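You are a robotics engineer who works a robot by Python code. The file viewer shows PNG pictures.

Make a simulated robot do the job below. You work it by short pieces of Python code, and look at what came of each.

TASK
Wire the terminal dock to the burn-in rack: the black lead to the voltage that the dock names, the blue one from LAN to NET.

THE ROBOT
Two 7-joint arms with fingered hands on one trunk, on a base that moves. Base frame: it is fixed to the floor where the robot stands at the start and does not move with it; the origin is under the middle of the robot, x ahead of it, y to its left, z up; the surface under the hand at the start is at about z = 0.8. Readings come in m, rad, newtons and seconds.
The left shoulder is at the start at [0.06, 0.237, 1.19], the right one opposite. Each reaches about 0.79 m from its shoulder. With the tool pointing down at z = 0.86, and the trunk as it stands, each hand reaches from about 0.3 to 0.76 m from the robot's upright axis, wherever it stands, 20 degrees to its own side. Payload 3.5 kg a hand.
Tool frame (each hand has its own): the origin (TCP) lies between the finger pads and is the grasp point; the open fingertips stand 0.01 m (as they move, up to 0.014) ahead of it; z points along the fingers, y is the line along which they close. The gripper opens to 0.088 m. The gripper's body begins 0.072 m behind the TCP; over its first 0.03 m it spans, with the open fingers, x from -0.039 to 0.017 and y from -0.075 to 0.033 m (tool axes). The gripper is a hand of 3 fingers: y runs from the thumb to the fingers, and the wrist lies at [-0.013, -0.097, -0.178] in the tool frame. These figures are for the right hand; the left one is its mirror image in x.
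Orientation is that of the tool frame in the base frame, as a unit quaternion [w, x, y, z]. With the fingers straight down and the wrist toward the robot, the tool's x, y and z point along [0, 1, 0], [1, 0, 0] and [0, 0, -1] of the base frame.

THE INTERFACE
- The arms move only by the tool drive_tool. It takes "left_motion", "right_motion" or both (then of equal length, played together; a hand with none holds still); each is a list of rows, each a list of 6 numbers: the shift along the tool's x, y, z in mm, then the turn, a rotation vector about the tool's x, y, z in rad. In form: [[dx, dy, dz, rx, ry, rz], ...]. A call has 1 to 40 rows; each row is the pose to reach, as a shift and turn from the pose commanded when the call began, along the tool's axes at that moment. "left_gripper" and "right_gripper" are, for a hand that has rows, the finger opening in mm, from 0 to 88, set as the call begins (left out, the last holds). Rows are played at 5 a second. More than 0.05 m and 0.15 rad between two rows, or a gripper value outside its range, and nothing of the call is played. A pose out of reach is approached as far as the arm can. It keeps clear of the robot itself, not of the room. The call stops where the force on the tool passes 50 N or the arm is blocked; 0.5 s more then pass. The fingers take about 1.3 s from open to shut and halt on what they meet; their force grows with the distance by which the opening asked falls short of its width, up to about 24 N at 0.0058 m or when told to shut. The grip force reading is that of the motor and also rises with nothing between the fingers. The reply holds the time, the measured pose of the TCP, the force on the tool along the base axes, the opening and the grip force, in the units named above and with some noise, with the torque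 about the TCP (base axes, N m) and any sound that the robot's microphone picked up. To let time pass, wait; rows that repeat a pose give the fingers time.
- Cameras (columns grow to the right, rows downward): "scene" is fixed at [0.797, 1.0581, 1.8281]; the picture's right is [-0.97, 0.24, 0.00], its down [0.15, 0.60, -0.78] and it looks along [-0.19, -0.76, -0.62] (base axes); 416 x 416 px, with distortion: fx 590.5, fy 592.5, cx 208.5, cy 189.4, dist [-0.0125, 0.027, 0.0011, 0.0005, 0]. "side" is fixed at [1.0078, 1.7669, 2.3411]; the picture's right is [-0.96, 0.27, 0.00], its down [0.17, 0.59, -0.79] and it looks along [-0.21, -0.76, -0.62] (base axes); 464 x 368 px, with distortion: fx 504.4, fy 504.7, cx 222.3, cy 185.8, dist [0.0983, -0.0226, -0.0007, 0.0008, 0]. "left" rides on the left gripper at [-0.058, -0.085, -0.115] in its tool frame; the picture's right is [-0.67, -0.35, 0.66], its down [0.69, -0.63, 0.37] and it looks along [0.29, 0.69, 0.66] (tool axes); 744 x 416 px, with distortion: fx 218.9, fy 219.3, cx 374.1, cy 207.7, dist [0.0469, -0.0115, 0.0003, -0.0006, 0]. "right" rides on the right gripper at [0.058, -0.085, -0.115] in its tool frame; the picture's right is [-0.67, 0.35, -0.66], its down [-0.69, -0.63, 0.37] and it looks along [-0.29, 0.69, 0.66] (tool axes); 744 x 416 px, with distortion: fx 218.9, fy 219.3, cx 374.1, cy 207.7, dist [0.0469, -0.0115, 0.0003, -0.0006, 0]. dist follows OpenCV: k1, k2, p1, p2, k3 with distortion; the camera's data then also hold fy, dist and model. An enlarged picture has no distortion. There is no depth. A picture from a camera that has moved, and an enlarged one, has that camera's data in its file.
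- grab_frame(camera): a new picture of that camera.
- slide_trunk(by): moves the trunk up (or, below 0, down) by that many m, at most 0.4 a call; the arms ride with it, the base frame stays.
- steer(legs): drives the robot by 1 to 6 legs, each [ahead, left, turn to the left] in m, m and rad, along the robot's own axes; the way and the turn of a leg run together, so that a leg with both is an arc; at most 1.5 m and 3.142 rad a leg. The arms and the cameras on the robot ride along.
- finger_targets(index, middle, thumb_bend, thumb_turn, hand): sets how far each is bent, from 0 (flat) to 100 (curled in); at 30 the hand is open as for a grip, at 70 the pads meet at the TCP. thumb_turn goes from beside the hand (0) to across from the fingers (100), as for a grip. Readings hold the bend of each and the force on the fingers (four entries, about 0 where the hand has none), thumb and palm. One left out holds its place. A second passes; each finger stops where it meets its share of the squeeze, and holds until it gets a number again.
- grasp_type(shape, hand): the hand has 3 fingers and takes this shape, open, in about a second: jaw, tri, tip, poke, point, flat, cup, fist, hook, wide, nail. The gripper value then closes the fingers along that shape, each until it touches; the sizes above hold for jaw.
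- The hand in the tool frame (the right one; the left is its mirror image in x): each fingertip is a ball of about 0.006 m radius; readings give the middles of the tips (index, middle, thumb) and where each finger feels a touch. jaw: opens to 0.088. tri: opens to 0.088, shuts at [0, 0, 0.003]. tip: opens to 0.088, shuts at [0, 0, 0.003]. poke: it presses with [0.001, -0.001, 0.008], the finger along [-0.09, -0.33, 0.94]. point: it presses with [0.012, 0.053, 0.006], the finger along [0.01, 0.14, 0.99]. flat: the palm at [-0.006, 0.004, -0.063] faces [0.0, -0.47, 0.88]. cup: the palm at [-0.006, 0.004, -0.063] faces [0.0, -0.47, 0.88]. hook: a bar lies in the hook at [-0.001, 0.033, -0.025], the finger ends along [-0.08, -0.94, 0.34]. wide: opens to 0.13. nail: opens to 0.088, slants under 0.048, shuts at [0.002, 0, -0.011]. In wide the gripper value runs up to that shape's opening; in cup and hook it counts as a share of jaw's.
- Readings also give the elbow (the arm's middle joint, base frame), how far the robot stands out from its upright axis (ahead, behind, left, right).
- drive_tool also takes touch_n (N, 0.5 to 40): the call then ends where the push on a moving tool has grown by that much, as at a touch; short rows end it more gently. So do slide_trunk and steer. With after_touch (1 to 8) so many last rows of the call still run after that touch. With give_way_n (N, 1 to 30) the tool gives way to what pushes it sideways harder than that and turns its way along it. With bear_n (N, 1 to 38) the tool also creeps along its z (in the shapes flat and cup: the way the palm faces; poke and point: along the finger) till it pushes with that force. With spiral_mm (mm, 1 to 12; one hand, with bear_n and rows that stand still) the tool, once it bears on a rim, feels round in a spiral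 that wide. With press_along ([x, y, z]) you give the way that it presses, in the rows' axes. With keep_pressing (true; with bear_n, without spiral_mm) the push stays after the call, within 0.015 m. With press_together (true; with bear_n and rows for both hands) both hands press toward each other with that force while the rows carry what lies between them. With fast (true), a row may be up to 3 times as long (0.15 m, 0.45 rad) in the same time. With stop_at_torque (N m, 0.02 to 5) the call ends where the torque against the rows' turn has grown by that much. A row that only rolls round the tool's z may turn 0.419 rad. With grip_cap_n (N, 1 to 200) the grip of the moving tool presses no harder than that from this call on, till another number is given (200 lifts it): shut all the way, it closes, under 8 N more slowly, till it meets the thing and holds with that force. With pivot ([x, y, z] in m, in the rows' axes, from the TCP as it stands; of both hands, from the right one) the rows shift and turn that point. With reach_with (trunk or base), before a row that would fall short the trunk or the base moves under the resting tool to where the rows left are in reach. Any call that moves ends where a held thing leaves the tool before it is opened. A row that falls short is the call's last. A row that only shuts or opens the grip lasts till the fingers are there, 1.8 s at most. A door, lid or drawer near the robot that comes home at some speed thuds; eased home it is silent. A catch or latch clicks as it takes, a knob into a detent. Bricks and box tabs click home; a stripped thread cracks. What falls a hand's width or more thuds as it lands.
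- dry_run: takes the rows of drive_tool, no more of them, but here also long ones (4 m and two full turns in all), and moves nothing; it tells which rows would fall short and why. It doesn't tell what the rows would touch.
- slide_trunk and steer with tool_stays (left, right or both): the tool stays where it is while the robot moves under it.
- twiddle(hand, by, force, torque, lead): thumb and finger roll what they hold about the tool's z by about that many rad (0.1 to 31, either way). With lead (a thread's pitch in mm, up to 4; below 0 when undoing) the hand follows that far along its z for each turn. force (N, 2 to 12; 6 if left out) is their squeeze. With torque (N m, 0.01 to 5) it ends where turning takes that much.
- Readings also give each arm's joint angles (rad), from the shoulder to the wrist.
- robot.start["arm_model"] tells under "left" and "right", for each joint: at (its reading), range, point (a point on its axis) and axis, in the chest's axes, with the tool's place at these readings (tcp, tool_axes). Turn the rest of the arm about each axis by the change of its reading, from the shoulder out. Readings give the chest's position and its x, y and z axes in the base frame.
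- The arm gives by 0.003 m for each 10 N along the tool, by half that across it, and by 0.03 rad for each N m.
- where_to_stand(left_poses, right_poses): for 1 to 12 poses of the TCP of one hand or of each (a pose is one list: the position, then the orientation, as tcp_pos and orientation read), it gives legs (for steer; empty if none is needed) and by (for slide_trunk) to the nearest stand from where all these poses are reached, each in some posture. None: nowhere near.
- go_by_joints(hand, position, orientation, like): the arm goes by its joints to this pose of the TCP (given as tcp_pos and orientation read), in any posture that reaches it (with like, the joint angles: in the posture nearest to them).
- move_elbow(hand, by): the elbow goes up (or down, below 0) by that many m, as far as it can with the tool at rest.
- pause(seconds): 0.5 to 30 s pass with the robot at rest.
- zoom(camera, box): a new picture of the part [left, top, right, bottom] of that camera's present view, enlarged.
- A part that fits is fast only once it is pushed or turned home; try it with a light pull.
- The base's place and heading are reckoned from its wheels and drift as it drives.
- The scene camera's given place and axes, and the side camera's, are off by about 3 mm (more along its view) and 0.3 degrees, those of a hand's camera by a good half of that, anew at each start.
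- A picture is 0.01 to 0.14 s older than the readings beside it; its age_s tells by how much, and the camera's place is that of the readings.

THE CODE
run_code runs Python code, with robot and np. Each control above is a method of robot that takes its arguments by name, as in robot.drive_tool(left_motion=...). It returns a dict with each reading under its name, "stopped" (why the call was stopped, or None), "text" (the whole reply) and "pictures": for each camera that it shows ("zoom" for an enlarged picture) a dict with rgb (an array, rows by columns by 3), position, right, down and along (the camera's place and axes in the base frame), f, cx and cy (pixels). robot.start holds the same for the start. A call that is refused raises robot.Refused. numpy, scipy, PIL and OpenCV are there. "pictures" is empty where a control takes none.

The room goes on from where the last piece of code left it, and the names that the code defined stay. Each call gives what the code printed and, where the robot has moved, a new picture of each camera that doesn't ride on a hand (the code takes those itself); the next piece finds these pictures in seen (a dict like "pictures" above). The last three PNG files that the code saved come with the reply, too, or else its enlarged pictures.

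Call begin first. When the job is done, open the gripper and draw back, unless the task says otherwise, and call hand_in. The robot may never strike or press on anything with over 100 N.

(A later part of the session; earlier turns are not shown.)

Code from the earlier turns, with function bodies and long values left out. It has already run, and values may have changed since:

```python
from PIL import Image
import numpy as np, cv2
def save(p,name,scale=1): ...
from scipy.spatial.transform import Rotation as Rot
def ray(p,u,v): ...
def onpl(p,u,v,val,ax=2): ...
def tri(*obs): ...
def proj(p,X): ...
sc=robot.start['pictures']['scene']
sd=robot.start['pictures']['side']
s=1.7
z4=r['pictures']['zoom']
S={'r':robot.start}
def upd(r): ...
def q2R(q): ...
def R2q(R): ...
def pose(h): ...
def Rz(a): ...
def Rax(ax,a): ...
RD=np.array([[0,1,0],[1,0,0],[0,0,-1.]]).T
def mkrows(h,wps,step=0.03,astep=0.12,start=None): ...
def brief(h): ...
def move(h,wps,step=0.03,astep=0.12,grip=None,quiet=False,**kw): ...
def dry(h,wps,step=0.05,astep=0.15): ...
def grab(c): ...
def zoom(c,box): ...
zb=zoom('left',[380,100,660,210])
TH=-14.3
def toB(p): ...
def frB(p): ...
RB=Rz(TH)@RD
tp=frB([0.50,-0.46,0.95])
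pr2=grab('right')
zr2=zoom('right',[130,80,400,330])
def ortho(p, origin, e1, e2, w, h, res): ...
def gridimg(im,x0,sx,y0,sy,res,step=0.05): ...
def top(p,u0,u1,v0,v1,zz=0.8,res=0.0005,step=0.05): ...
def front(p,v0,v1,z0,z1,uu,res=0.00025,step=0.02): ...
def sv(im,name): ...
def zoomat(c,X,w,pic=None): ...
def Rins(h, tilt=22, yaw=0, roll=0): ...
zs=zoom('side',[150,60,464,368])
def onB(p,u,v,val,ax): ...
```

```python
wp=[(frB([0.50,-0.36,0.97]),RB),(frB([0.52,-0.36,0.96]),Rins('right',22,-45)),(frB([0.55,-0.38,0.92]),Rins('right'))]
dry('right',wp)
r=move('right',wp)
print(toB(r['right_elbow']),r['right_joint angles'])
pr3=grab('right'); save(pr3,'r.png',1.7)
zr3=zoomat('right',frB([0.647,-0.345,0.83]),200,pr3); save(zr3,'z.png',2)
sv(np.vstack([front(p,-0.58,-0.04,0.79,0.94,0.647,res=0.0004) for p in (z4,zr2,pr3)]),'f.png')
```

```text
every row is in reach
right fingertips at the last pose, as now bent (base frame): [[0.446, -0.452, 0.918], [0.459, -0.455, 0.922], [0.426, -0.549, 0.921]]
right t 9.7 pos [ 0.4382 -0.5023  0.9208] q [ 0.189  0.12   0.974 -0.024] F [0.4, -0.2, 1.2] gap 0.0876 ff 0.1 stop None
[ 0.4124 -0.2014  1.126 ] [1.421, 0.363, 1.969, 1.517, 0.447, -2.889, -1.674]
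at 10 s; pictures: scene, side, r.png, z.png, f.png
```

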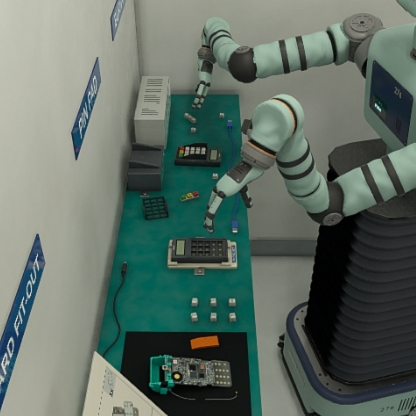

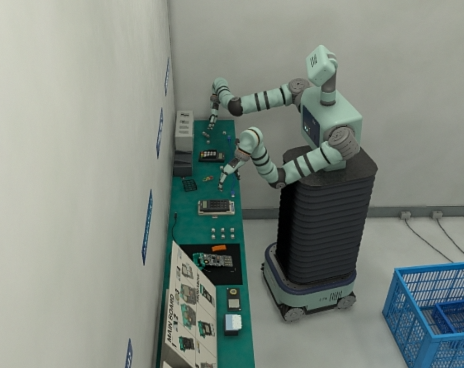

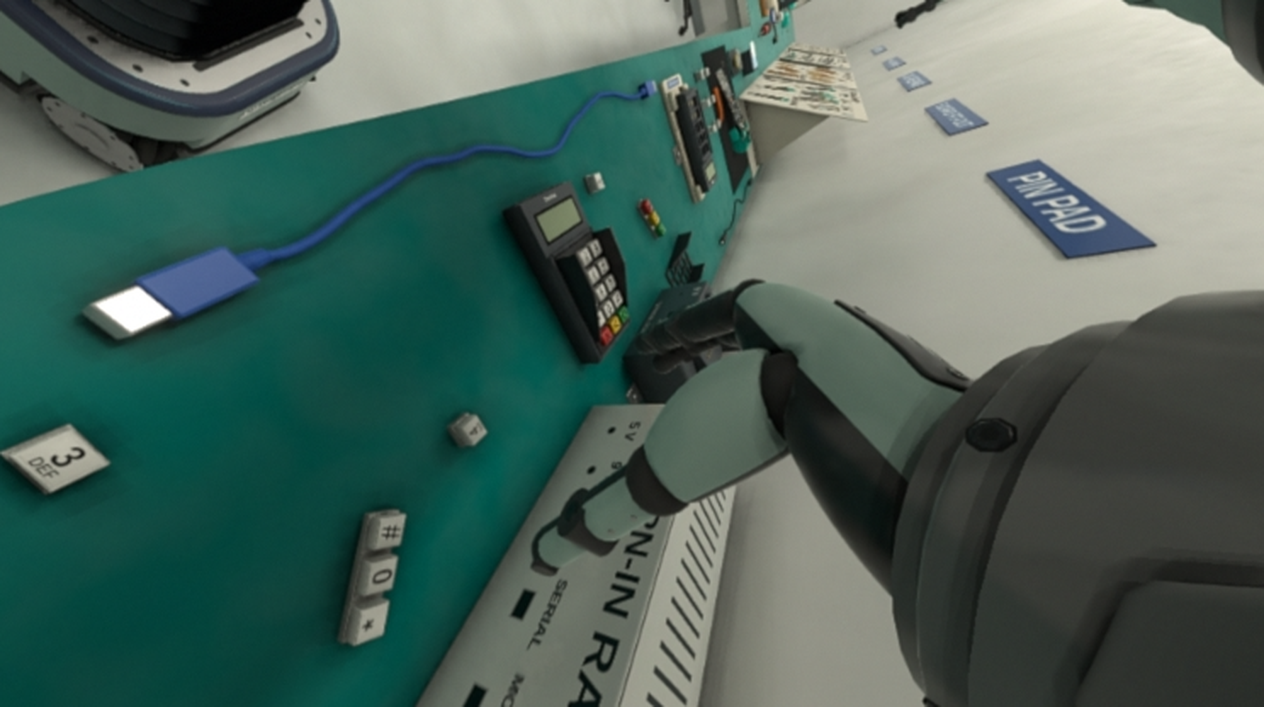

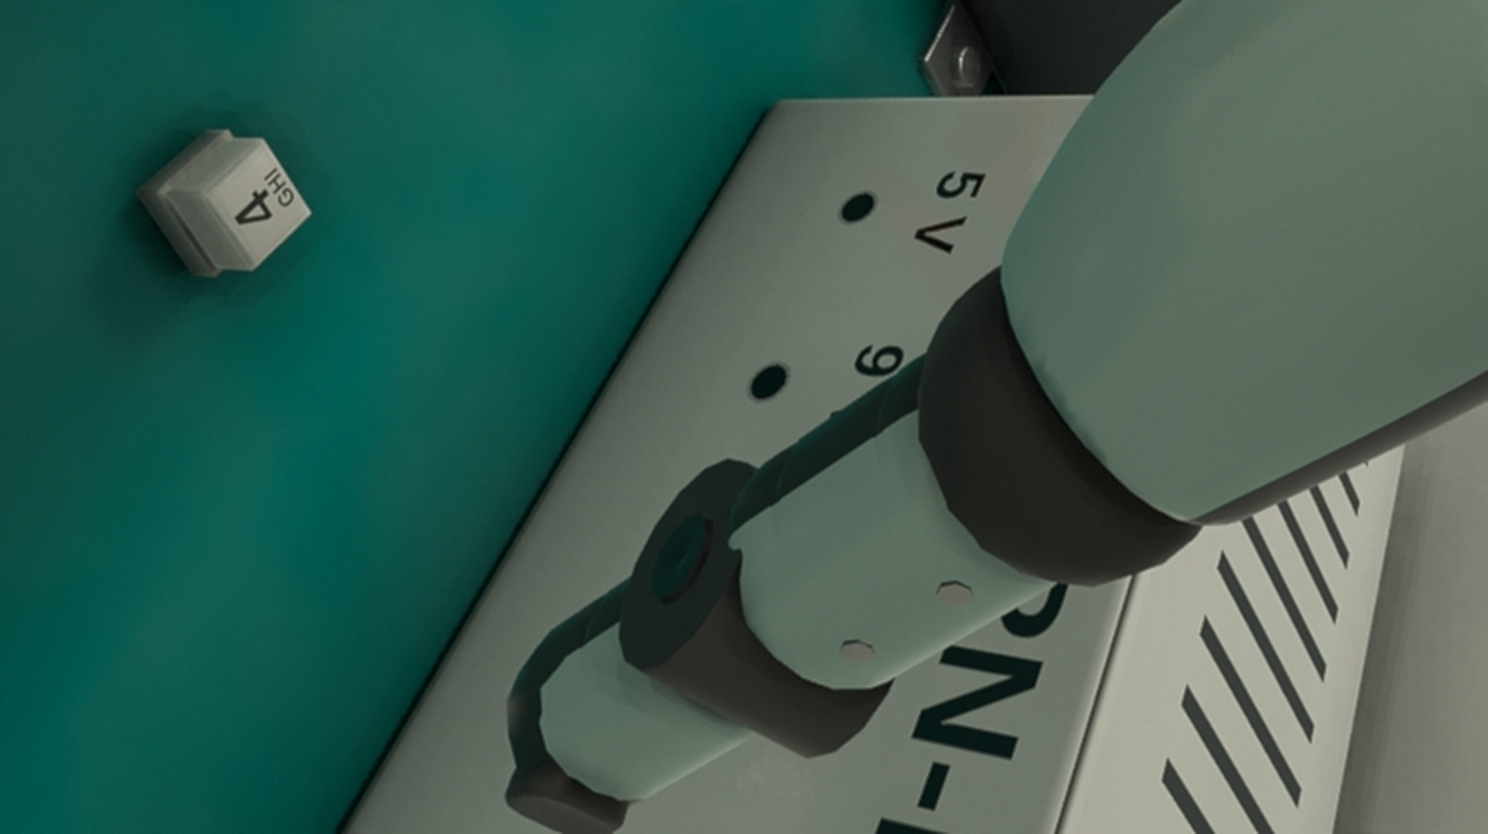

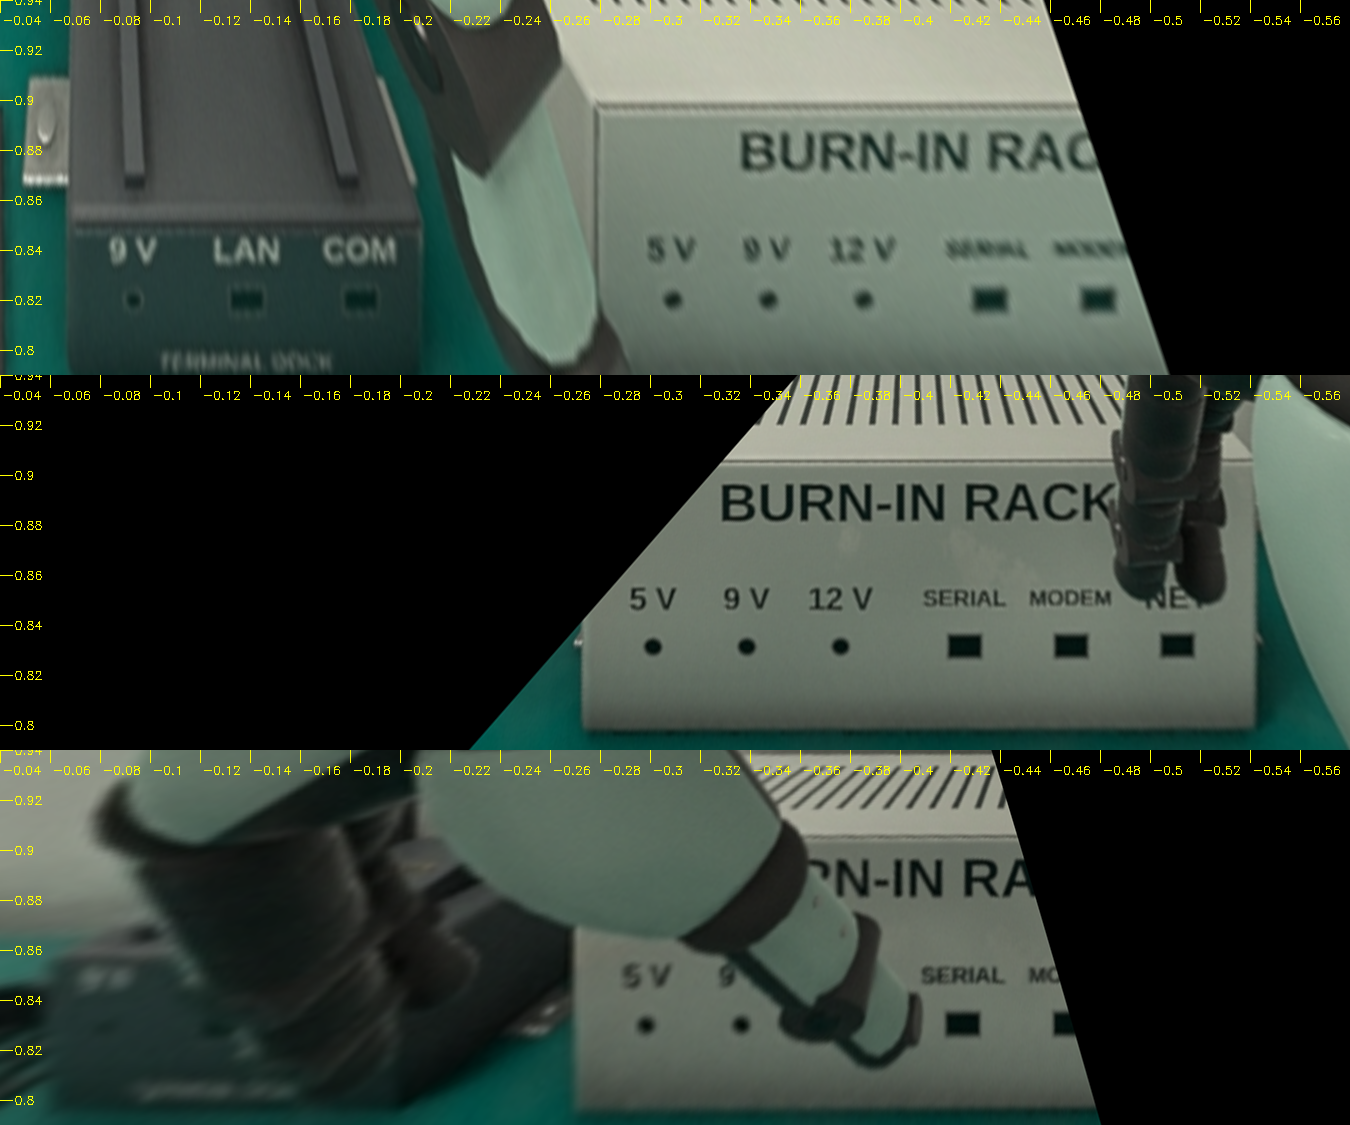

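```python
def triB(*obs):
    # obs: (pic, point in bench frame on that pic's ray)
    A=np.zeros((3,3));b=np.zeros(3);L=[]
    for p,P in obs:
        o=toB(p['position']); d=np.array(P)-o; d/=np.linalg.norm(d); M=np.eye(3)-np.outer(d,d); A+=M;b+=M@o;L.append((o,M))
    x=np.linalg.solve(A,b); return x,[round(float(np.linalg.norm(M@(x-o)))*1000,1) for o,M in L]
def fp(x,y,k): return [0.647,-0.04-x*0.0004,0.94-(y-375*k)*0.0004]
print('5V',triB((z4,fp(673,300,0)),(zr2,fp(653,647,1)),(pr3,fp(647,1025,2))))
print('9V',triB((z4,fp(768,300,0)),(zr2,fp(747,647,1)),(pr3,fp(741,1025,2))))
print('SER',triB((z4,fp(990,299,0)),(zr2,fp(965,646,1)),(pr3,fp(962,1024,2))))
print('MOD',triB((z4,fp(1098,299,0)),(zr2,fp(1071,646,1))))
r=move('right',[(frB([0.52,-0.36,0.98]),Rins('right',22,-45)),(frB([0.50,-0.30,1.0]),RB)])
ims=[]
for sh in ['jaw','tri','tip','nail']:
    r=upd(robot.grasp_type(shape=sh,hand='right'))
    for g in [30,10]:
        p,R=pose('right')
        r=upd(robot.drive_tool(right_motion=[[0]*6]*5,right_gripper=g))
        print(sh,g,r['right_finger_gap'],r['right_bend'],r['right_fingertips'])
        zz=zoomat('scene',p+[0,0,0.03],70)
        ims.append(cv2.resize(zz['rgb'],(350,350)))
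sv(np.vstack([np.hstack(ims[0::2]),np.hstack(ims[1::2])]),'h.png')
```

```text
5V (array([ 0.6425, -0.3025,  0.8342]), [1.1, 1.1, 0.2])
9V (array([ 0.6424, -0.3394,  0.8343]), [1.1, 1.2, 0.1])
SER (array([ 0.6424, -0.4255,  0.8347]), [1.1, 1.1, 0.3])
MOD (array([ 0.6419, -0.4666,  0.8356]), [1.0, 1.0])
right t 13.2 pos [ 0.4102 -0.4123  1.0005] q [-0.003  0.791  0.612 -0.001] F [0.2, 0.5, 0.0] gap 0.0876 ff 0.1 stop None
jaw 30 0.0287 [56.0, 57.0, 57.0, 100.0] [[0.005, 0.0204, 0.0041], [-0.0086, 0.0213, 0.0035], [0.0001, -0.0229, 0.0035]]
jaw 10 0.0096 [66.0, 66.0, 66.0, 100.0] [[0.005, 0.0115, 0.0031], [-0.0088, 0.0111, 0.0035], [-0.0005, -0.0121, 0.0032]]
tri 30 0.0293 [56.0, 56.0, 57.0, 100.0] [[0.0072, 0.0207, 0.0029], [-0.0079, 0.0211, 0.0033], [-0.0009, -0.0226, 0.0025]]
tri 10 0.0091 [65.0, 66.0, 66.0, 100.0] [[0.007, 0.0111, 0.0033], [-0.0067, 0.0111, 0.0031], [-0.0001, -0.0117, 0.0031]]
tip 30 0.0285 [56.0, 93.0, 57.0, 100.0] [[0.0001, 0.0205, 0.0033], [-0.0074, -0.0039, -0.0397], [0.0001, -0.0223, 0.0037]]
tip 10 0.0085 [65.0, 93.0, 66.0, 100.0] [[0.0005, 0.0107, 0.0049], [-0.0074, -0.0039, -0.0397], [0.0001, -0.012, 0.0033]]
nail 30 0.0298 [67.0, 93.0, 48.0, 100.0] [[0.001, 0.0207, -0.011], [-0.0068, -0.0027, -0.0393], [0.0005, -0.021, -0.0115]]
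nail 10 0.0094 [73.0, 93.0, 50.0, 100.0] [[0.0032, 0.0113, -0.0103], [-0.0071, -0.0026, -0.04], [0.0017, -0.0111, -0.012]]
at 34 s; pictures: scene, side, h.png
```

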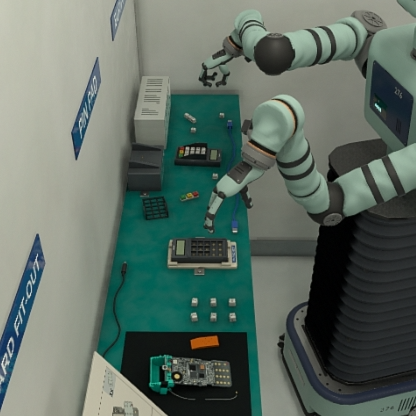

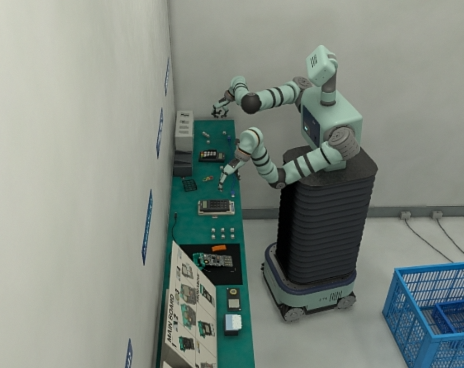

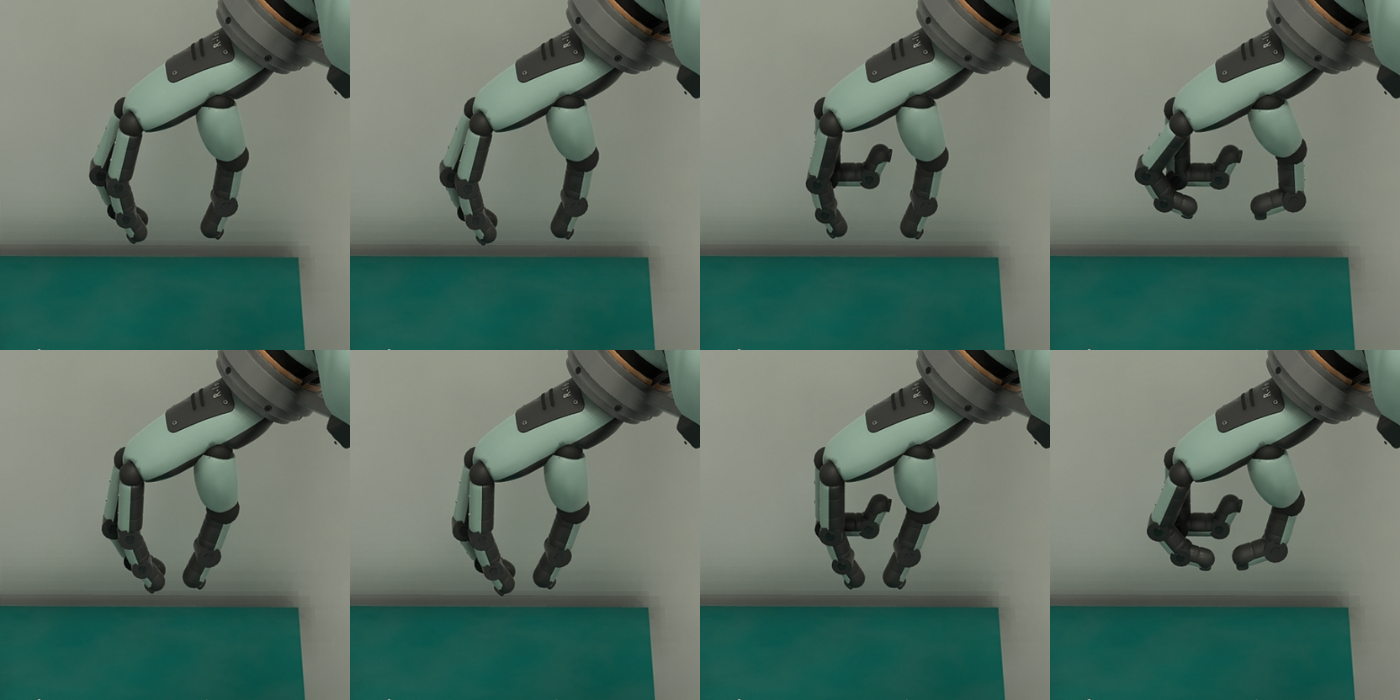

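```python
r=upd(robot.grasp_type(shape='jaw',hand='right'))
k=1.8
P=[onB(zb,x/k,y/k,0.8055,2) for x,y in [(1004,316),(1048,307),(1170,278),(1217,266)]]
print(P,[np.linalg.norm(P[i+1]-P[i]) for i in range(3)])
a=top(zb,0.68,0.77,0.18,0.30,zz=0.8055,res=0.0002,step=0.01)
b=top(zr2,0.40,0.49,-0.47,-0.35,zz=0.809,res=0.0002,step=0.01)
c=top(pr3,0.40,0.49,-0.47,-0.35,zz=0.809,res=0.0002,step=0.01)
d=top(zb,0.68,0.77,0.52,0.64,zz=0.8055,res=0.0002,step=0.01)
sv(np.vstack([np.hstack([d,a]),np.hstack([b,c])]),'p.png')
r=move('right',[([0.48,-0.25,1.05],RD)])
r=move('left',[([0.48,0.25,1.10],RD)])
print(S['r']['right_joint angles'],S['r']['right_elbow'])
```

```text
[array([0.7127, 0.2536, 0.8055]), array([0.7122, 0.2436, 0.8055]), array([0.7122, 0.2175, 0.8055]), array([0.7124, 0.2081, 0.8055])] [np.float64(0.010049046176546795), np.float64(0.026099605803091147), np.float64(0.009416965114634475)]
right t 37.3 pos [ 0.4514 -0.3122  1.0322] q [0.002 0.741 0.672 0.005] F [-0.1, 0.5, 0.1] gap 0.0827 ff 0.2 stop None
left t 39.0 pos [0.4965 0.25   1.1017] q [ 0.002  0.667  0.745 -0.001] F [0.5, -0.5, -0.4] gap 0.0879 ff 0.1 stop None
[0.983, -0.262, 0.822, 2.262, 0.808, -2.859, 0.56] [0.2708, -0.1395, 0.9997]
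at 39 s; pictures: scene, side, p.png
```

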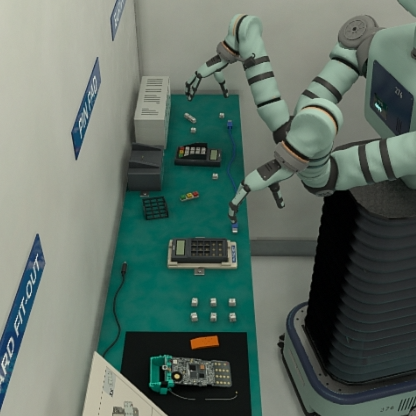

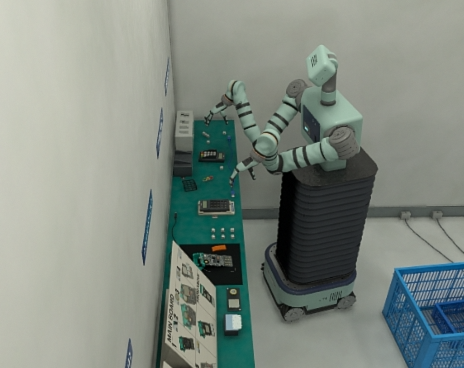

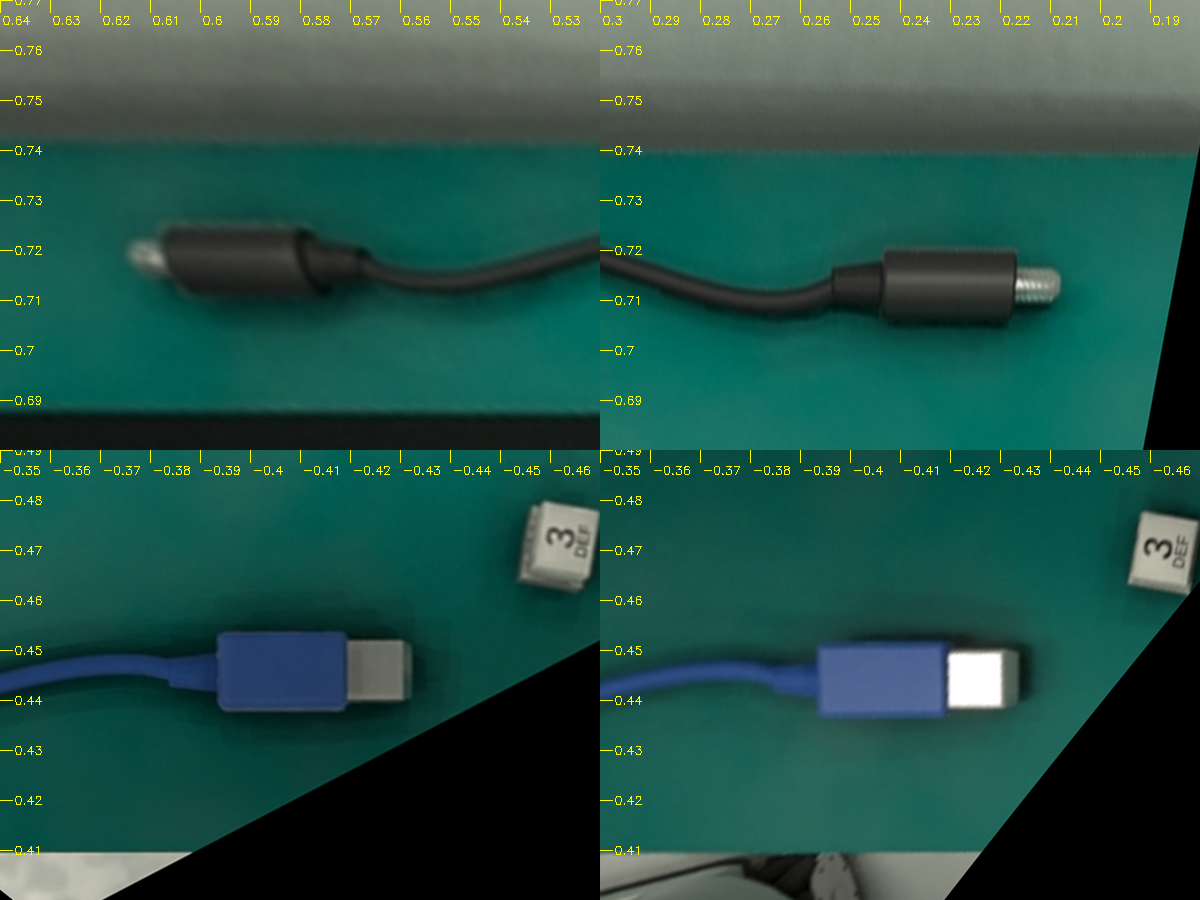

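```python
print(r['text'])
AM=robot.start['arm_model']
from scipy.optimize import least_squares
def fk(h,q,chest=None,pts=False):
    m=AM[h]; R=np.eye(3);t=np.zeros(3);PP=[]
    for i in range(7):
        a=np.array(m['axis'][i]);p=np.array(m['point'][i]); PP.append(R@p+t)
        Ri=Rot.from_rotvec(a/np.linalg.norm(a)*(q[i]-m['at'][i])).as_matrix()
        t=R@(p-Ri@p)+t; R=R@Ri
    cp,cR=chest if chest is not None else (np.array(S['r']['chest position']),np.array(S['r']['chest axes']).T)
    pos=cp+cR@(R@np.array(m['tcp'])+t); RR=cR@R@np.array(m['tool_axes']).T
    if pts: return pos,RR,np.array([cp+cR@x for x in PP])
    return pos,RR
for h in ['left','right']:
    p,R=fk(h,S['r'][h+'_joint angles']); print(p,pose(h)[0],np.degrees(Rot.from_matrix(R.T@pose(h)[1]).as_rotvec()))
def ik(h,p,R,q0,chest=None,w=0.01):
    lo,hi=np.array(AM[h]['range']).T
    def f(q):
        a,b=fk(h,q,chest); return np.r_[(a-p)*5,Rot.from_matrix(b.T@R).as_rotvec(),w*(q-q0)]
    o=least_squares(f,np.clip(q0,lo+1e-3,hi-1e-3),bounds=(lo,hi),max_nfev=60)
    return o.x,np.linalg.norm(o.fun[:6])
def chestat(u,v,hd=TH,zz=1.184,pitch=6):
    return frB([u,v,zz])+Rz(hd)@np.array([0.009,0,0]),Rz(hd)@Rax([0,1,0],pitch)
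rng=np.random.default_rng(0)
def iks(h,p,R,chest=None,n=12):
    lo,hi=np.array(AM[h]['range']).T; out=[]
    for i in range(n):
        q,e=ik(h,p,R,rng.uniform(lo,hi),chest,w=1e-4)
        if e<0.01: out.append(q)
    return out
for h,P,R,ch in [('right',[0.625,-0.34,0.835],Rins('right',12),chestat(0.05,-0.2)),('left',[0.625,-0.09,0.835],Rins('left',5),chestat(0.05,-0.2)),('right',[0.69,0.23,0.805],RB,chestat(0.05,0.3))]:
    print(h,P)
    for q in iks(h,frB(P),R,ch,10): print('  ',q.round(2),toB(fk(h,q,ch,True)[2][3]).round(2))
```

```text
time: 39.0
left_tcp_pos: [0.4965, 0.25, 1.1017]
left_orientation: [0.002, 0.667, 0.745, -0.001]
left_ft_force: [0.5, -0.5, -0.4]
left_moment: [0.0, -0.02, -0.02]
left_finger_gap: 0.0879
left_finger_force: 0.1
left_shape: jaw
left_bend: [30.0, 30.0, 30.0, 97.0]
left_finger forces: [0.1, 0.0, 0.0, 0.1, 0.0, 0.0]
left_fingertips: [[-0.0042, 0.0498, 0.0018], [0.0093, 0.0498, 0.0022], [-0.0008, -0.0495, 0.0007]]
left_joint angles: [1.208, -0.297, 0.71, 2.08, 0.632, -2.889, 0.737]
left_elbow: [0.2988, 0.1107, 1.0527]
left hand out of reach, approached as far as the arm can: row 4 (row 4: the arm would meet the robot's body; short by 0.018 m and 0.105 rad)
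right_tcp_pos: [0.4513, -0.3124, 1.0323]
right_orientation: [0.003, 0.742, 0.671, 0.004]
right_ft_force: [1.0, -0.1, -0.5]
right_moment: [0.01, -0.02, -0.04]
right_finger_gap: 0.0827
right_finger_force: 0.1
right_shape: jaw
right_bend: [30.0, 30.0, 34.0, 97.0]
right_finger forces: [0.0, 0.0, 0.0, 0.0, 0.0, 0.1]
right_fingertips: [[0.0047, 0.0489, 0.0021], [-0.0096, 0.0503, 0.0029], [0.0007, -0.0505, 0.0007]]
right_joint angles: [0.983, -0.262, 0.822, 2.262, 0.808, -2.859, 0.56]
right_elbow: [0.2708, -0.1395, 0.9997]
left joints allow a turn about the tool's z of: [0.0, -0.873]
trunk travel left (down, up): [-0.26, 0.195]
robot x, y, heading: [-0.0037, -0.0017, -0.001]
stands out: [0.56, 0.23, 0.32, 0.373]
chest position: [0.0042, -0.0006, 1.185]
chest axes: [[0.9945, 0.0, -0.1048], [0.0, 1.0, 0.0003], [0.1048, -0.0003, 0.9945]]
[0.4927 0.2496 1.1065] [0.4965 0.25   1.1017] [ 0.1117  0.065  -0.0884]
[ 0.4486 -0.3134  1.0359] [ 0.4513 -0.3124  1.0323] [ 0.1967 -0.0402  0.1399]
right [0.625, -0.34, 0.835]
   [ 1.71  0.64 -2.38  1.18  0.21  0.62  0.8 ] [ 0.41 -0.51  1.22]
   [ 1.78 -0.13  2.56  1.18 -0.73 -1.54 -2.13] [ 0.39 -0.32  1.17]
   [ 1.69 -0.23  2.31  1.19 -0.48 -1.7  -2.  ] [ 0.38 -0.3   1.15]
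   [ 1.23  0.8  -1.39  1.19 -1.3   0.85  1.58] [ 0.37 -0.58  1.12]
   [ 0.92  0.62 -0.72  1.18 -2.02  1.29  1.53] [ 0.34 -0.56  1.03]
   [ 1.77  0.57 -2.53  1.18 -2.34 -0.67 -2.17] [ 0.41 -0.49  1.22]
   [ 1.72  0.64 -2.39  1.18 -2.6  -0.62 -2.03] [ 0.41 -0.51  1.22]
   [ 1.66  0.69 -2.24  1.19 -2.86 -0.6  -1.88] [ 0.41 -0.52  1.21]
   [ 1.68  0.68 -2.29  1.19 -2.77 -0.6  -1.94] [ 0.41 -0.52  1.21]
   [ 0.78  0.3  -0.13  1.17  1.51 -1.74 -0.84] [ 0.32 -0.49  0.98]
left [0.625, -0.09, 0.835]
   [ 1.28  0.68 -1.41  1.04  2.4  -0.99 -1.05] [0.39 0.14 1.11]
   [ 1.15  0.64 -1.13  1.03 -1.6   1.15  1.59] [0.38 0.14 1.08]
   [ 1.01  0.52 -0.74  1.03 -2.02  1.39  1.53] [0.36 0.13 1.04]
   [ 0.9  -0.01  0.32  1.02  1.19 -2.04 -0.83] [0.34 0.01 0.99]
   [ 0.88  0.09  0.13  1.02  1.33 -1.96 -0.79] [0.34 0.03 0.99]
   [ 0.87  0.14  0.05  1.02  1.39 -1.91 -0.78] [0.34 0.04 0.99]
   [ 1.61  0.61 -2.14  1.03 -0.28  0.77  1.18] [0.41 0.1  1.19]
   [ 0.94 -0.1   0.52  1.02  2.73  2.11  0.8 ] [ 0.34 -0.02  0.99]
right [0.69, 0.23, 0.805]
   [ 1.74 -0.4   2.48  0.98  1.61  0.41  2.48] [0.35 0.24 1.14]
   [ 0.97  0.22 -0.66  0.98  0.61 -1.25  1.11] [0.35 0.06 1.01]
   [ 1.4   0.42 -1.66  0.99  1.13 -0.9   1.55] [0.41 0.04 1.11]
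at 39 s; pictures: none, as the robot has not moved
```

```python
def base():
    x,y,hd=S['r']['robot x, y, heading']; b=toB([x,y,0]); return b[0],b[1],np.degrees(hd)-TH
def gobase(u,v,dh=0,**kw):
    x,y,hd=S['r']['robot x, y, heading']
    tgt=np.radians(TH+dh); legs=[]
    if abs(tgt-hd)>0.012: legs.append([0,0,float(tgt-hd)]); hd=tgt
    d=Rz(-np.degrees(hd))@(frB([u,v,0])-[x,y,0]); legs.append([float(d[0]),float(d[1]),0])
    r=upd(robot.steer(legs=legs,**kw)); print('base',np.round(base(),4),r['stopped']); notes(r); return r
def notes(r):
    for l in r['text'].split('\n'):
        k=l.split(':')[0]
        if not any(k==a+b for a in ('left_','right_') for b in ('tcp_pos','orientation','ft_force','moment','finger_gap','finger_force','shape','bend','finger forces','fingertips','joint angles','elbow')) and k not in ('time','trunk travel left (down, up)','robot x, y, heading','stands out','chest position','chest axes') and 'joints allow' not in k: print('  >>',l)
def brief(h):
    r=S['r']; p,R=pose(h)
    print(h,'t',r['time'],'B',toB(p),'F_B',toB(r[h+'_ft_force']).round(1),'gap',r[h+'_finger_gap'],'ff',r[h+'_finger_force'],'q',np.round(r[h+'_joint angles'],2),'el',toB(r[h+'_elbow']).round(2),'stop',r['stopped'])
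def move(h,wps,step=0.03,astep=0.12,grip=None,quiet=False,hold=0,**kw):
    rows=mkrows(h,wps,step,astep); rows+= [rows[-1]]*hold
    a={h+'_motion':rows}
    if grip is not None: a[h+'_gripper']=grip
    r=upd(robot.drive_tool(**a,**kw))
    p,R=pose(h); Rt=[w[1] for w in wps if w[1] is not None]
    if not quiet:
        brief(h); print('   err mm',(toB(p-np.array(wps[-1][0]))*1000).round(1),'deg',np.degrees(toB(Rot.from_matrix(R@Rt[-1].T).as_rotvec())).round(2) if Rt else '')
    notes(r)
    return r
r=gobase(0.05,0.30)
brief('left');brief('right')
```

```text
base [0.0556 0.2986 0.2052] None
left t 42.0 B [0.5507 0.5442 1.1027] F_B [-0.2 -0.7 -0.1] gap 0.0879 ff 0.2 q [ 1.21 -0.3   0.71  2.08  0.63 -2.89  0.74] el [0.35 0.41 1.05] stop None
right t 42.0 B [ 0.5063 -0.0186  1.0305] F_B [ 0.9  0.6 -1.2] gap 0.0827 ff 0.0 q [ 0.98 -0.26  0.82  2.26  0.81 -2.86  0.56] el [0.32 0.16 1.  ] stop None
at 42 s; pictures: scene, side
```

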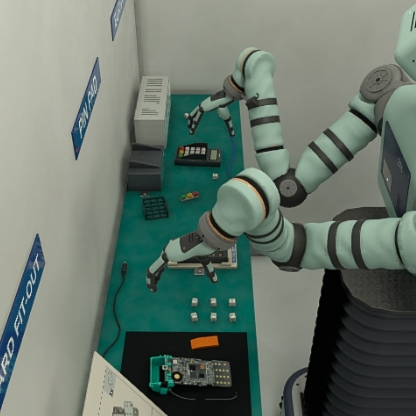

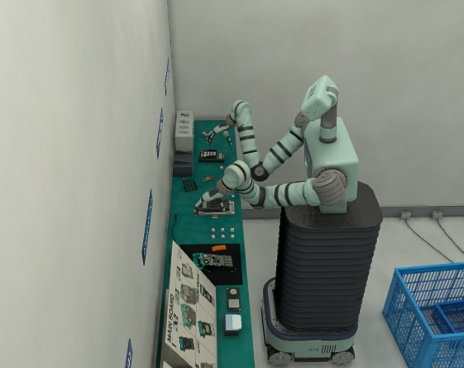

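```python
r=move('right',[(frB([0.62,0.08,0.97]),RB)])
r=move('left',[(frB([0.62,0.50,1.02]),RB)])
def jac(h,q,ch=None):
    p,R=fk(h,q,ch);J=[]
    for i in range(7):
        d=np.zeros(7);d[i]=1e-5;a,b=fk(h,q+d,ch);J.append(np.r_[(a-p),Rot.from_matrix(b@R.T).as_rotvec()]/1e-5)
    return np.array(J).T
def family(h,q,ch=None,n=12,st=0.25):
    p,R=fk(h,q,ch); lo,hi=np.array(AM[h]['range']).T; out=[]
    for sg in (1,-1):
        qq=np.array(q);prev=None;L=[]
        for i in range(n):
            nv=np.linalg.svd(jac(h,qq,ch))[2][-1]
            if prev is None: nv=nv*sg*np.sign(nv[2])
            elif nv@prev<0: nv=-nv
            prev=nv; q2,e=ik(h,p,R,np.clip(qq+st*nv,lo,hi),ch,w=1e-3)
            if e>0.005 or np.linalg.norm(q2-qq)<0.02: break
            qq=q2;L.append(qq)
        out=out+L if sg==1 else L[::-1]+[np.array(q)]+out
    for qq in out: print('  ',qq.round(2),toB(fk(h,qq,ch,True)[2][3]).round(3),round(np.linalg.svd(jac(h,qq,ch))[1][-1],3))
    return out
for h in ('right','left'): print(h); F=family(h,np.array(S['r'][h+'_joint angles']))
```

```text
right t 43.7 B [0.619  0.0836 0.9703] F_B [-0.1  1.   0.9] gap 0.0827 ff 0.0 q [ 0.73  0.22  0.03  1.79  0.91 -2.19  0.96] el [0.31 0.02 0.96] stop None
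   err mm [-1.   3.6  0.3] deg [-0.5   0.1   0.01]
left t 45.0 B [0.6183 0.5009 1.02  ] F_B [-0.5  0.1  0.3] gap 0.0879 ff 0.1 q [ 0.85  0.1   0.15  1.82  0.93 -2.42  1.  ] el [0.33 0.53 0.98] stop None
   err mm [-1.7  0.9  0. ] deg [ 0.18 -0.14  0.17]
right
   [ 1.79  1.13 -1.88  1.82  1.29 -0.96  1.63] [ 0.346 -0.121  1.277] 0.135
   [ 1.66  1.15 -1.7   1.83  1.3  -1.06  1.6 ] [ 0.343 -0.133  1.252] 0.143
   [ 1.52  1.16 -1.52  1.83  1.31 -1.17  1.56] [ 0.34  -0.141  1.227] 0.149
   [ 1.39  1.14 -1.33  1.82  1.31 -1.27  1.53] [ 0.338 -0.146  1.201] 0.153
   [ 1.26  1.11 -1.15  1.82  1.31 -1.37  1.5 ] [ 0.335 -0.149  1.173] 0.155
   [ 1.14  1.06 -0.98  1.82  1.3  -1.48  1.46] [ 0.332 -0.147  1.143] 0.155
   [ 1.03  0.99 -0.81  1.81  1.28 -1.6   1.42] [ 0.328 -0.141  1.112] 0.153
   [ 0.93  0.89 -0.64  1.81  1.26 -1.72  1.38] [ 0.325 -0.129  1.079] 0.148
   [ 0.85  0.78 -0.49  1.8   1.22 -1.84  1.33] [ 0.322 -0.111  1.047] 0.14
   [ 0.79  0.65 -0.35  1.8   1.17 -1.96  1.26] [ 0.318 -0.085  1.017] 0.132
   [ 0.76  0.51 -0.21  1.8   1.1  -2.06  1.18] [ 0.315 -0.054  0.992] 0.125
   [ 0.73  0.36 -0.09  1.79  1.02 -2.14  1.08] [ 0.312 -0.019  0.972] 0.122
   [ 0.73  0.22  0.03  1.79  0.91 -2.18  0.96] [0.31  0.018 0.961] 0.124
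   [ 0.74  0.09  0.15  1.79  0.79 -2.2   0.83] [0.309 0.054 0.956] 0.131
   [ 0.77 -0.03  0.26  1.8   0.66 -2.19  0.69] [0.308 0.088 0.957] 0.14
   [ 0.8  -0.14  0.37  1.8   0.53 -2.16  0.56] [0.307 0.119 0.963] 0.149
   [ 0.85 -0.24  0.48  1.8   0.41 -2.11  0.42] [0.308 0.147 0.973] 0.157
   [ 0.91 -0.32  0.6   1.81  0.28 -2.06  0.28] [0.308 0.173 0.986] 0.164
   [ 0.98 -0.4   0.72  1.81  0.17 -1.99  0.16] [0.309 0.195 1.001] 0.168
left
   [ 1.75  1.18 -1.66  1.85  1.45 -1.15  1.57] [0.339 0.723 1.276] 0.149
   [ 1.61  1.18 -1.48  1.85  1.45 -1.26  1.56] [0.34  0.73  1.251] 0.155
   [ 1.48  1.16 -1.3   1.84  1.44 -1.37  1.54] [0.34  0.735 1.224] 0.158
   [ 1.35  1.13 -1.12  1.84  1.44 -1.48  1.53] [0.34  0.737 1.197] 0.159
   [ 1.23  1.07 -0.95  1.84  1.43 -1.6   1.51] [0.341 0.735 1.167] 0.158
   [ 1.13  1.   -0.78  1.83  1.42 -1.73  1.49] [0.341 0.728 1.136] 0.153
   [ 1.03  0.9  -0.62  1.83  1.39 -1.86  1.46] [0.341 0.716 1.104] 0.146
   [ 0.96  0.79 -0.47  1.82  1.36 -1.99  1.43] [0.341 0.697 1.072] 0.135
   [ 0.9   0.66 -0.33  1.82  1.32 -2.13  1.38] [0.34  0.672 1.042] 0.122
   [ 0.86  0.52 -0.2   1.82  1.25 -2.25  1.32] [0.339 0.641 1.016] 0.11
   [ 0.84  0.37 -0.07  1.81  1.17 -2.34  1.24] [0.338 0.605 0.997] 0.103
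   [ 0.84  0.23  0.04  1.81  1.06 -2.4   1.13] [0.336 0.568 0.985] 0.103
   [ 0.85  0.1   0.15  1.82  0.93 -2.42  1.  ] [0.335 0.533 0.98 ] 0.112
   [ 0.88 -0.01  0.25  1.82  0.79 -2.41  0.87] [0.333 0.501 0.981] 0.124
   [ 0.91 -0.11  0.35  1.82  0.65 -2.37  0.73] [0.331 0.472 0.986] 0.138
   [ 0.95 -0.2   0.45  1.82  0.51 -2.32  0.59] [0.329 0.446 0.994] 0.15
   [ 1.   -0.29  0.56  1.82  0.38 -2.26  0.45] [0.328 0.422 1.004] 0.16
   [ 1.06 -0.36  0.67  1.83  0.24 -2.18  0.32] [0.326 0.4   1.018] 0.168
   [ 1.1  -0.4   0.73  1.83  0.17 -2.14  0.24] [0.325 0.389 1.026] 0.17
at 45 s; pictures: scene, side
```

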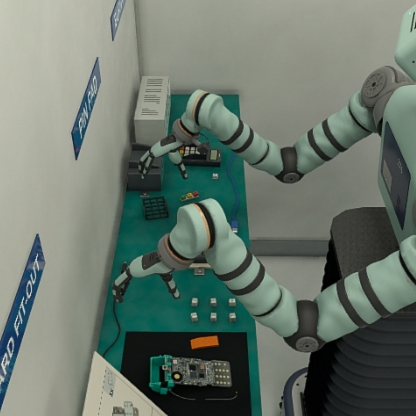

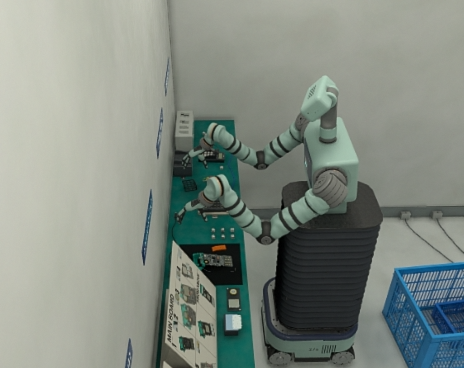

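```python
r=move('right',[(frB([0.655,0.20,0.89]),RB)],grip=40)
pa=grab('right'); save(pa,'r.png',1.7)
za=zoomat('right',frB([0.712,0.23,0.805]),130,pa)
pb=grab('left'); zb2=zoomat('left',frB([0.712,0.23,0.805]),130,pb)
zc=zoomat('scene',frB([0.712,0.23,0.805]),70)
sv(np.hstack([top(p,0.66,0.78,0.18,0.28,zz=0.8055,res=0.0002,step=0.01) for p in (za,zb2,zc)]),'p.png')
zw=zoom('scene',[40,40,170,170]); save(zw,'z.png',2)
```

```text
right t 46.5 B [0.6543 0.1976 0.8921] F_B [0.2 0.  0.1] gap 0.0396 ff 0.0 q [ 0.81  0.19 -0.34  1.46  0.66 -1.76  1.09] el [0.33 0.05 0.97] stop None
   err mm [-0.7 -2.4  2.1] deg [ 0.09 -0.07 -0.08]
at 47 s; pictures: scene, side, r.png, p.png, z.png
```

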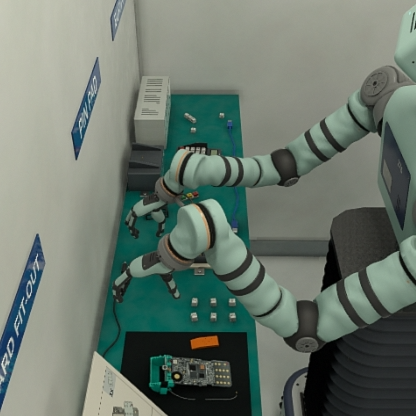

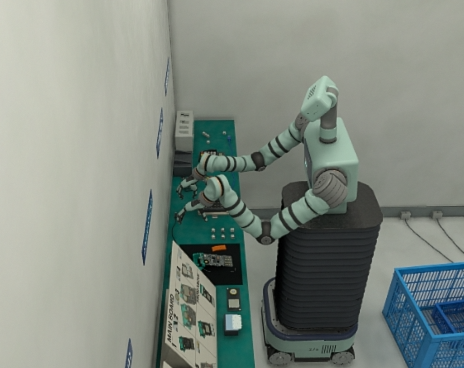

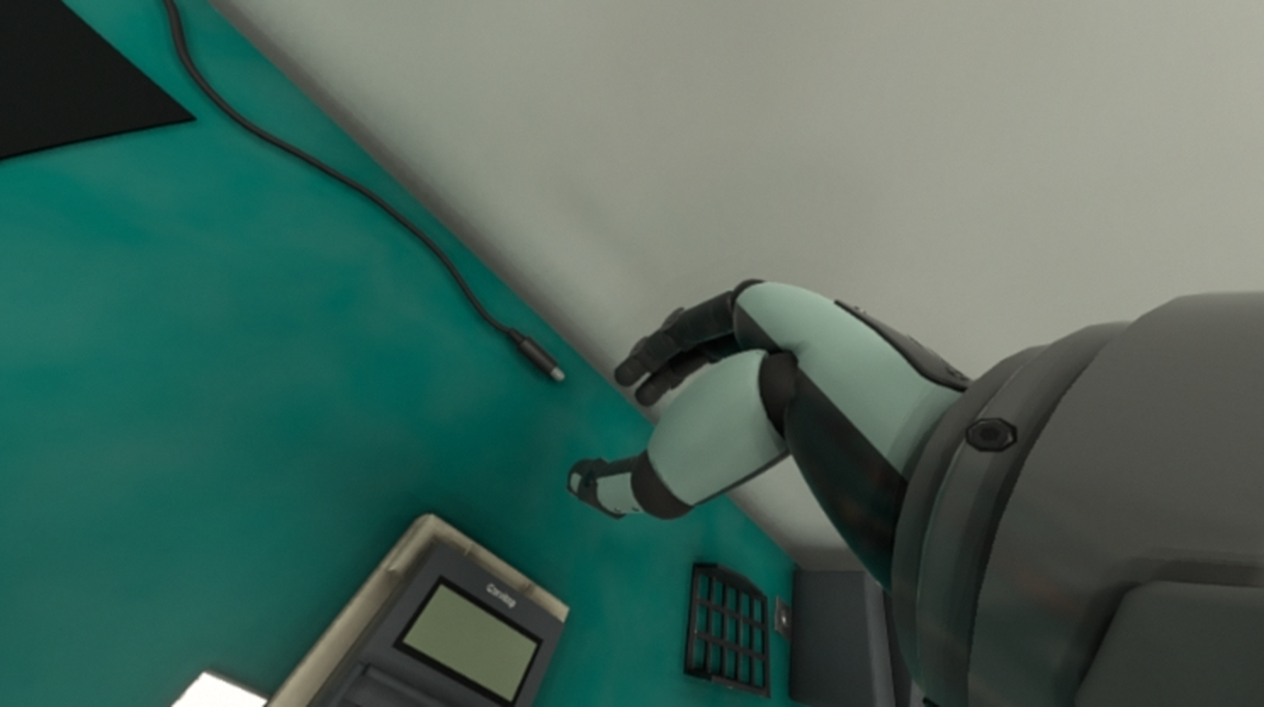

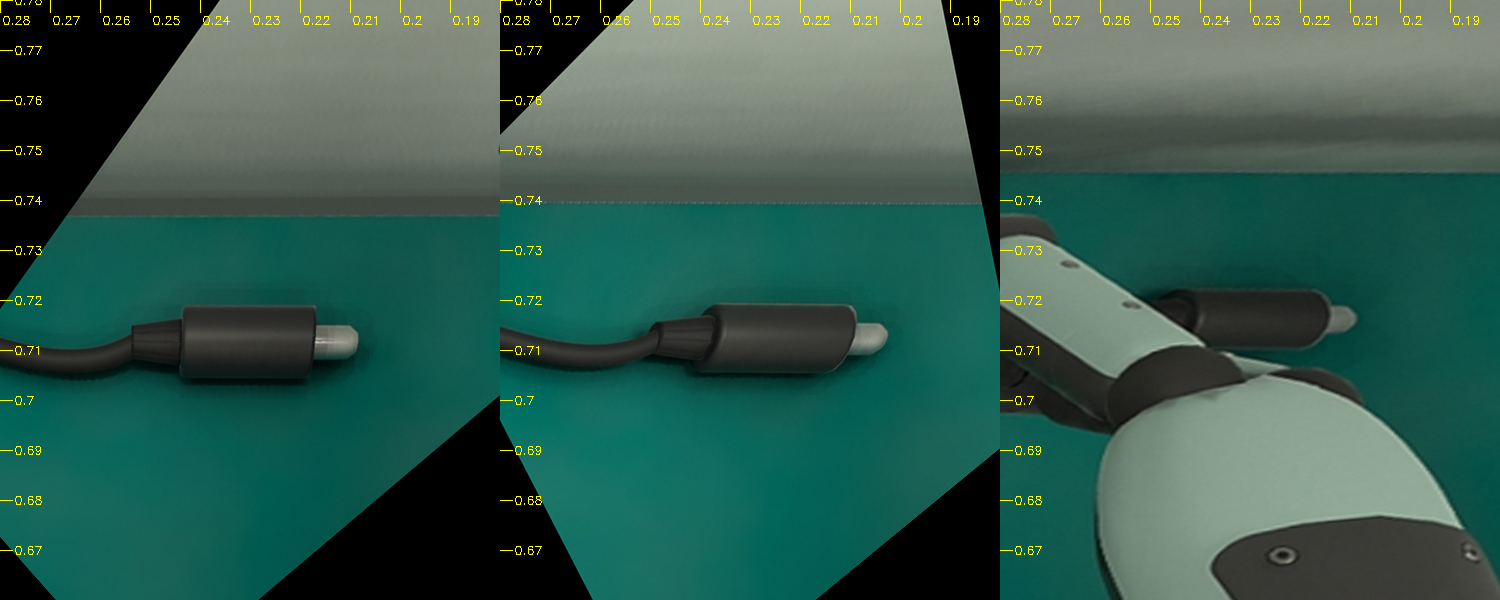

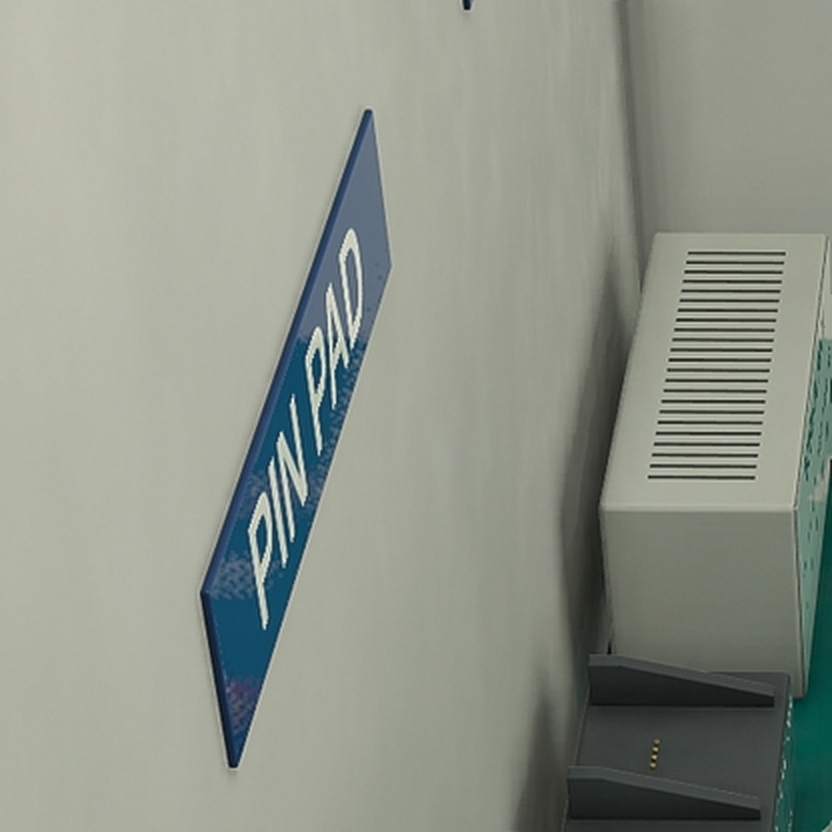

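```python
for a,b in [((371,110),(1156,245)),((391,266),(1066,257)),((237,766),(987,173)),((208,593),(1040,160))]:
    X,e=tri((zw,a[0]/2,a[1]/2),(pr3,b[0]/s,b[1]/s)); print(toB(X),e)
print(toB(pa['position']),toB(pb['position']))
print(triB((za,[0.7117,0.2086,0.8055]),(zb2,[0.7128,0.2040,0.8055]),(zc,[0.7163,0.2100,0.8055])))
```

```text
[0.7542 0.045  1.2604] [0.0009, 0.0009]
[0.7537 0.0458 1.201 ] [0.0018, 0.0018]
[0.7539 0.345  1.2021] [0.0005, 0.0005]
[0.7541 0.3445 1.2608] [0.0002, 0.0002]
[0.5683 0.2574 1.0056] [0.5341 0.4424 1.1348]
(array([0.7151, 0.2056, 0.8024]), [2.3, 3.5, 2.1])
at 47 s; pictures: none, as the robot has not moved
```

```python
for i in range(4):
    r=upd(robot.pause(seconds=0.5)); p=grab('right'); print(r['right_tcp_pos'],r['right_orientation'],p['position'],p['along'])
def camR(p): return np.array([p['right'],p['down'],p['along']]).T
p0,R0=pose('right'); print(R0.T@(p['position']-p0),R0.T@camR(p))
r=move('right',[(frB([0.60,0.10,0.93]),RB)])
pa=grab('right'); save(pa,'r.png',1.7)
za=zoomat('right',frB([0.53,0.18,0.825]),220,pa); save(za,'z.png',1.5)
```

```text
[0.683, 0.0299, 0.892] [0.0, 0.79, 0.613, 0.001] [0.6145 0.1089 1.0055] [ 0.6032 -0.446  -0.6612]
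[0.683, 0.0299, 0.892] [0.0, 0.79, 0.613, 0.001] [0.6145 0.1088 1.0055] [ 0.6032 -0.4461 -0.6612]
[0.683, 0.0299, 0.892] [0.0, 0.79, 0.613, 0.001] [0.6145 0.1088 1.0055] [ 0.6032 -0.446  -0.6612]
[0.6829, 0.0299, 0.892] [0.0, 0.79, 0.613, 0.001] [0.6145 0.1088 1.0055] [ 0.6032 -0.446  -0.6612]
[ 0.0596 -0.0857 -0.1135] [[-0.67   -0.6862 -0.2833]
 [ 0.3503 -0.6287  0.6943]
 [-0.6545  0.3659  0.6616]]
right t 49.7 B [0.5989 0.1014 0.9286] F_B [-0.3  0.  -0.2] gap 0.0403 ff 0.1 q [ 0.63  0.33 -0.15  1.85  0.91 -2.03  1.07] el [ 0.29 -0.01  0.95] stop None
   err mm [-1.1  1.4 -1.4] deg [ 0.34 -0.12  0.01]
at 50 s; pictures: scene, side, r.png, z.png
```

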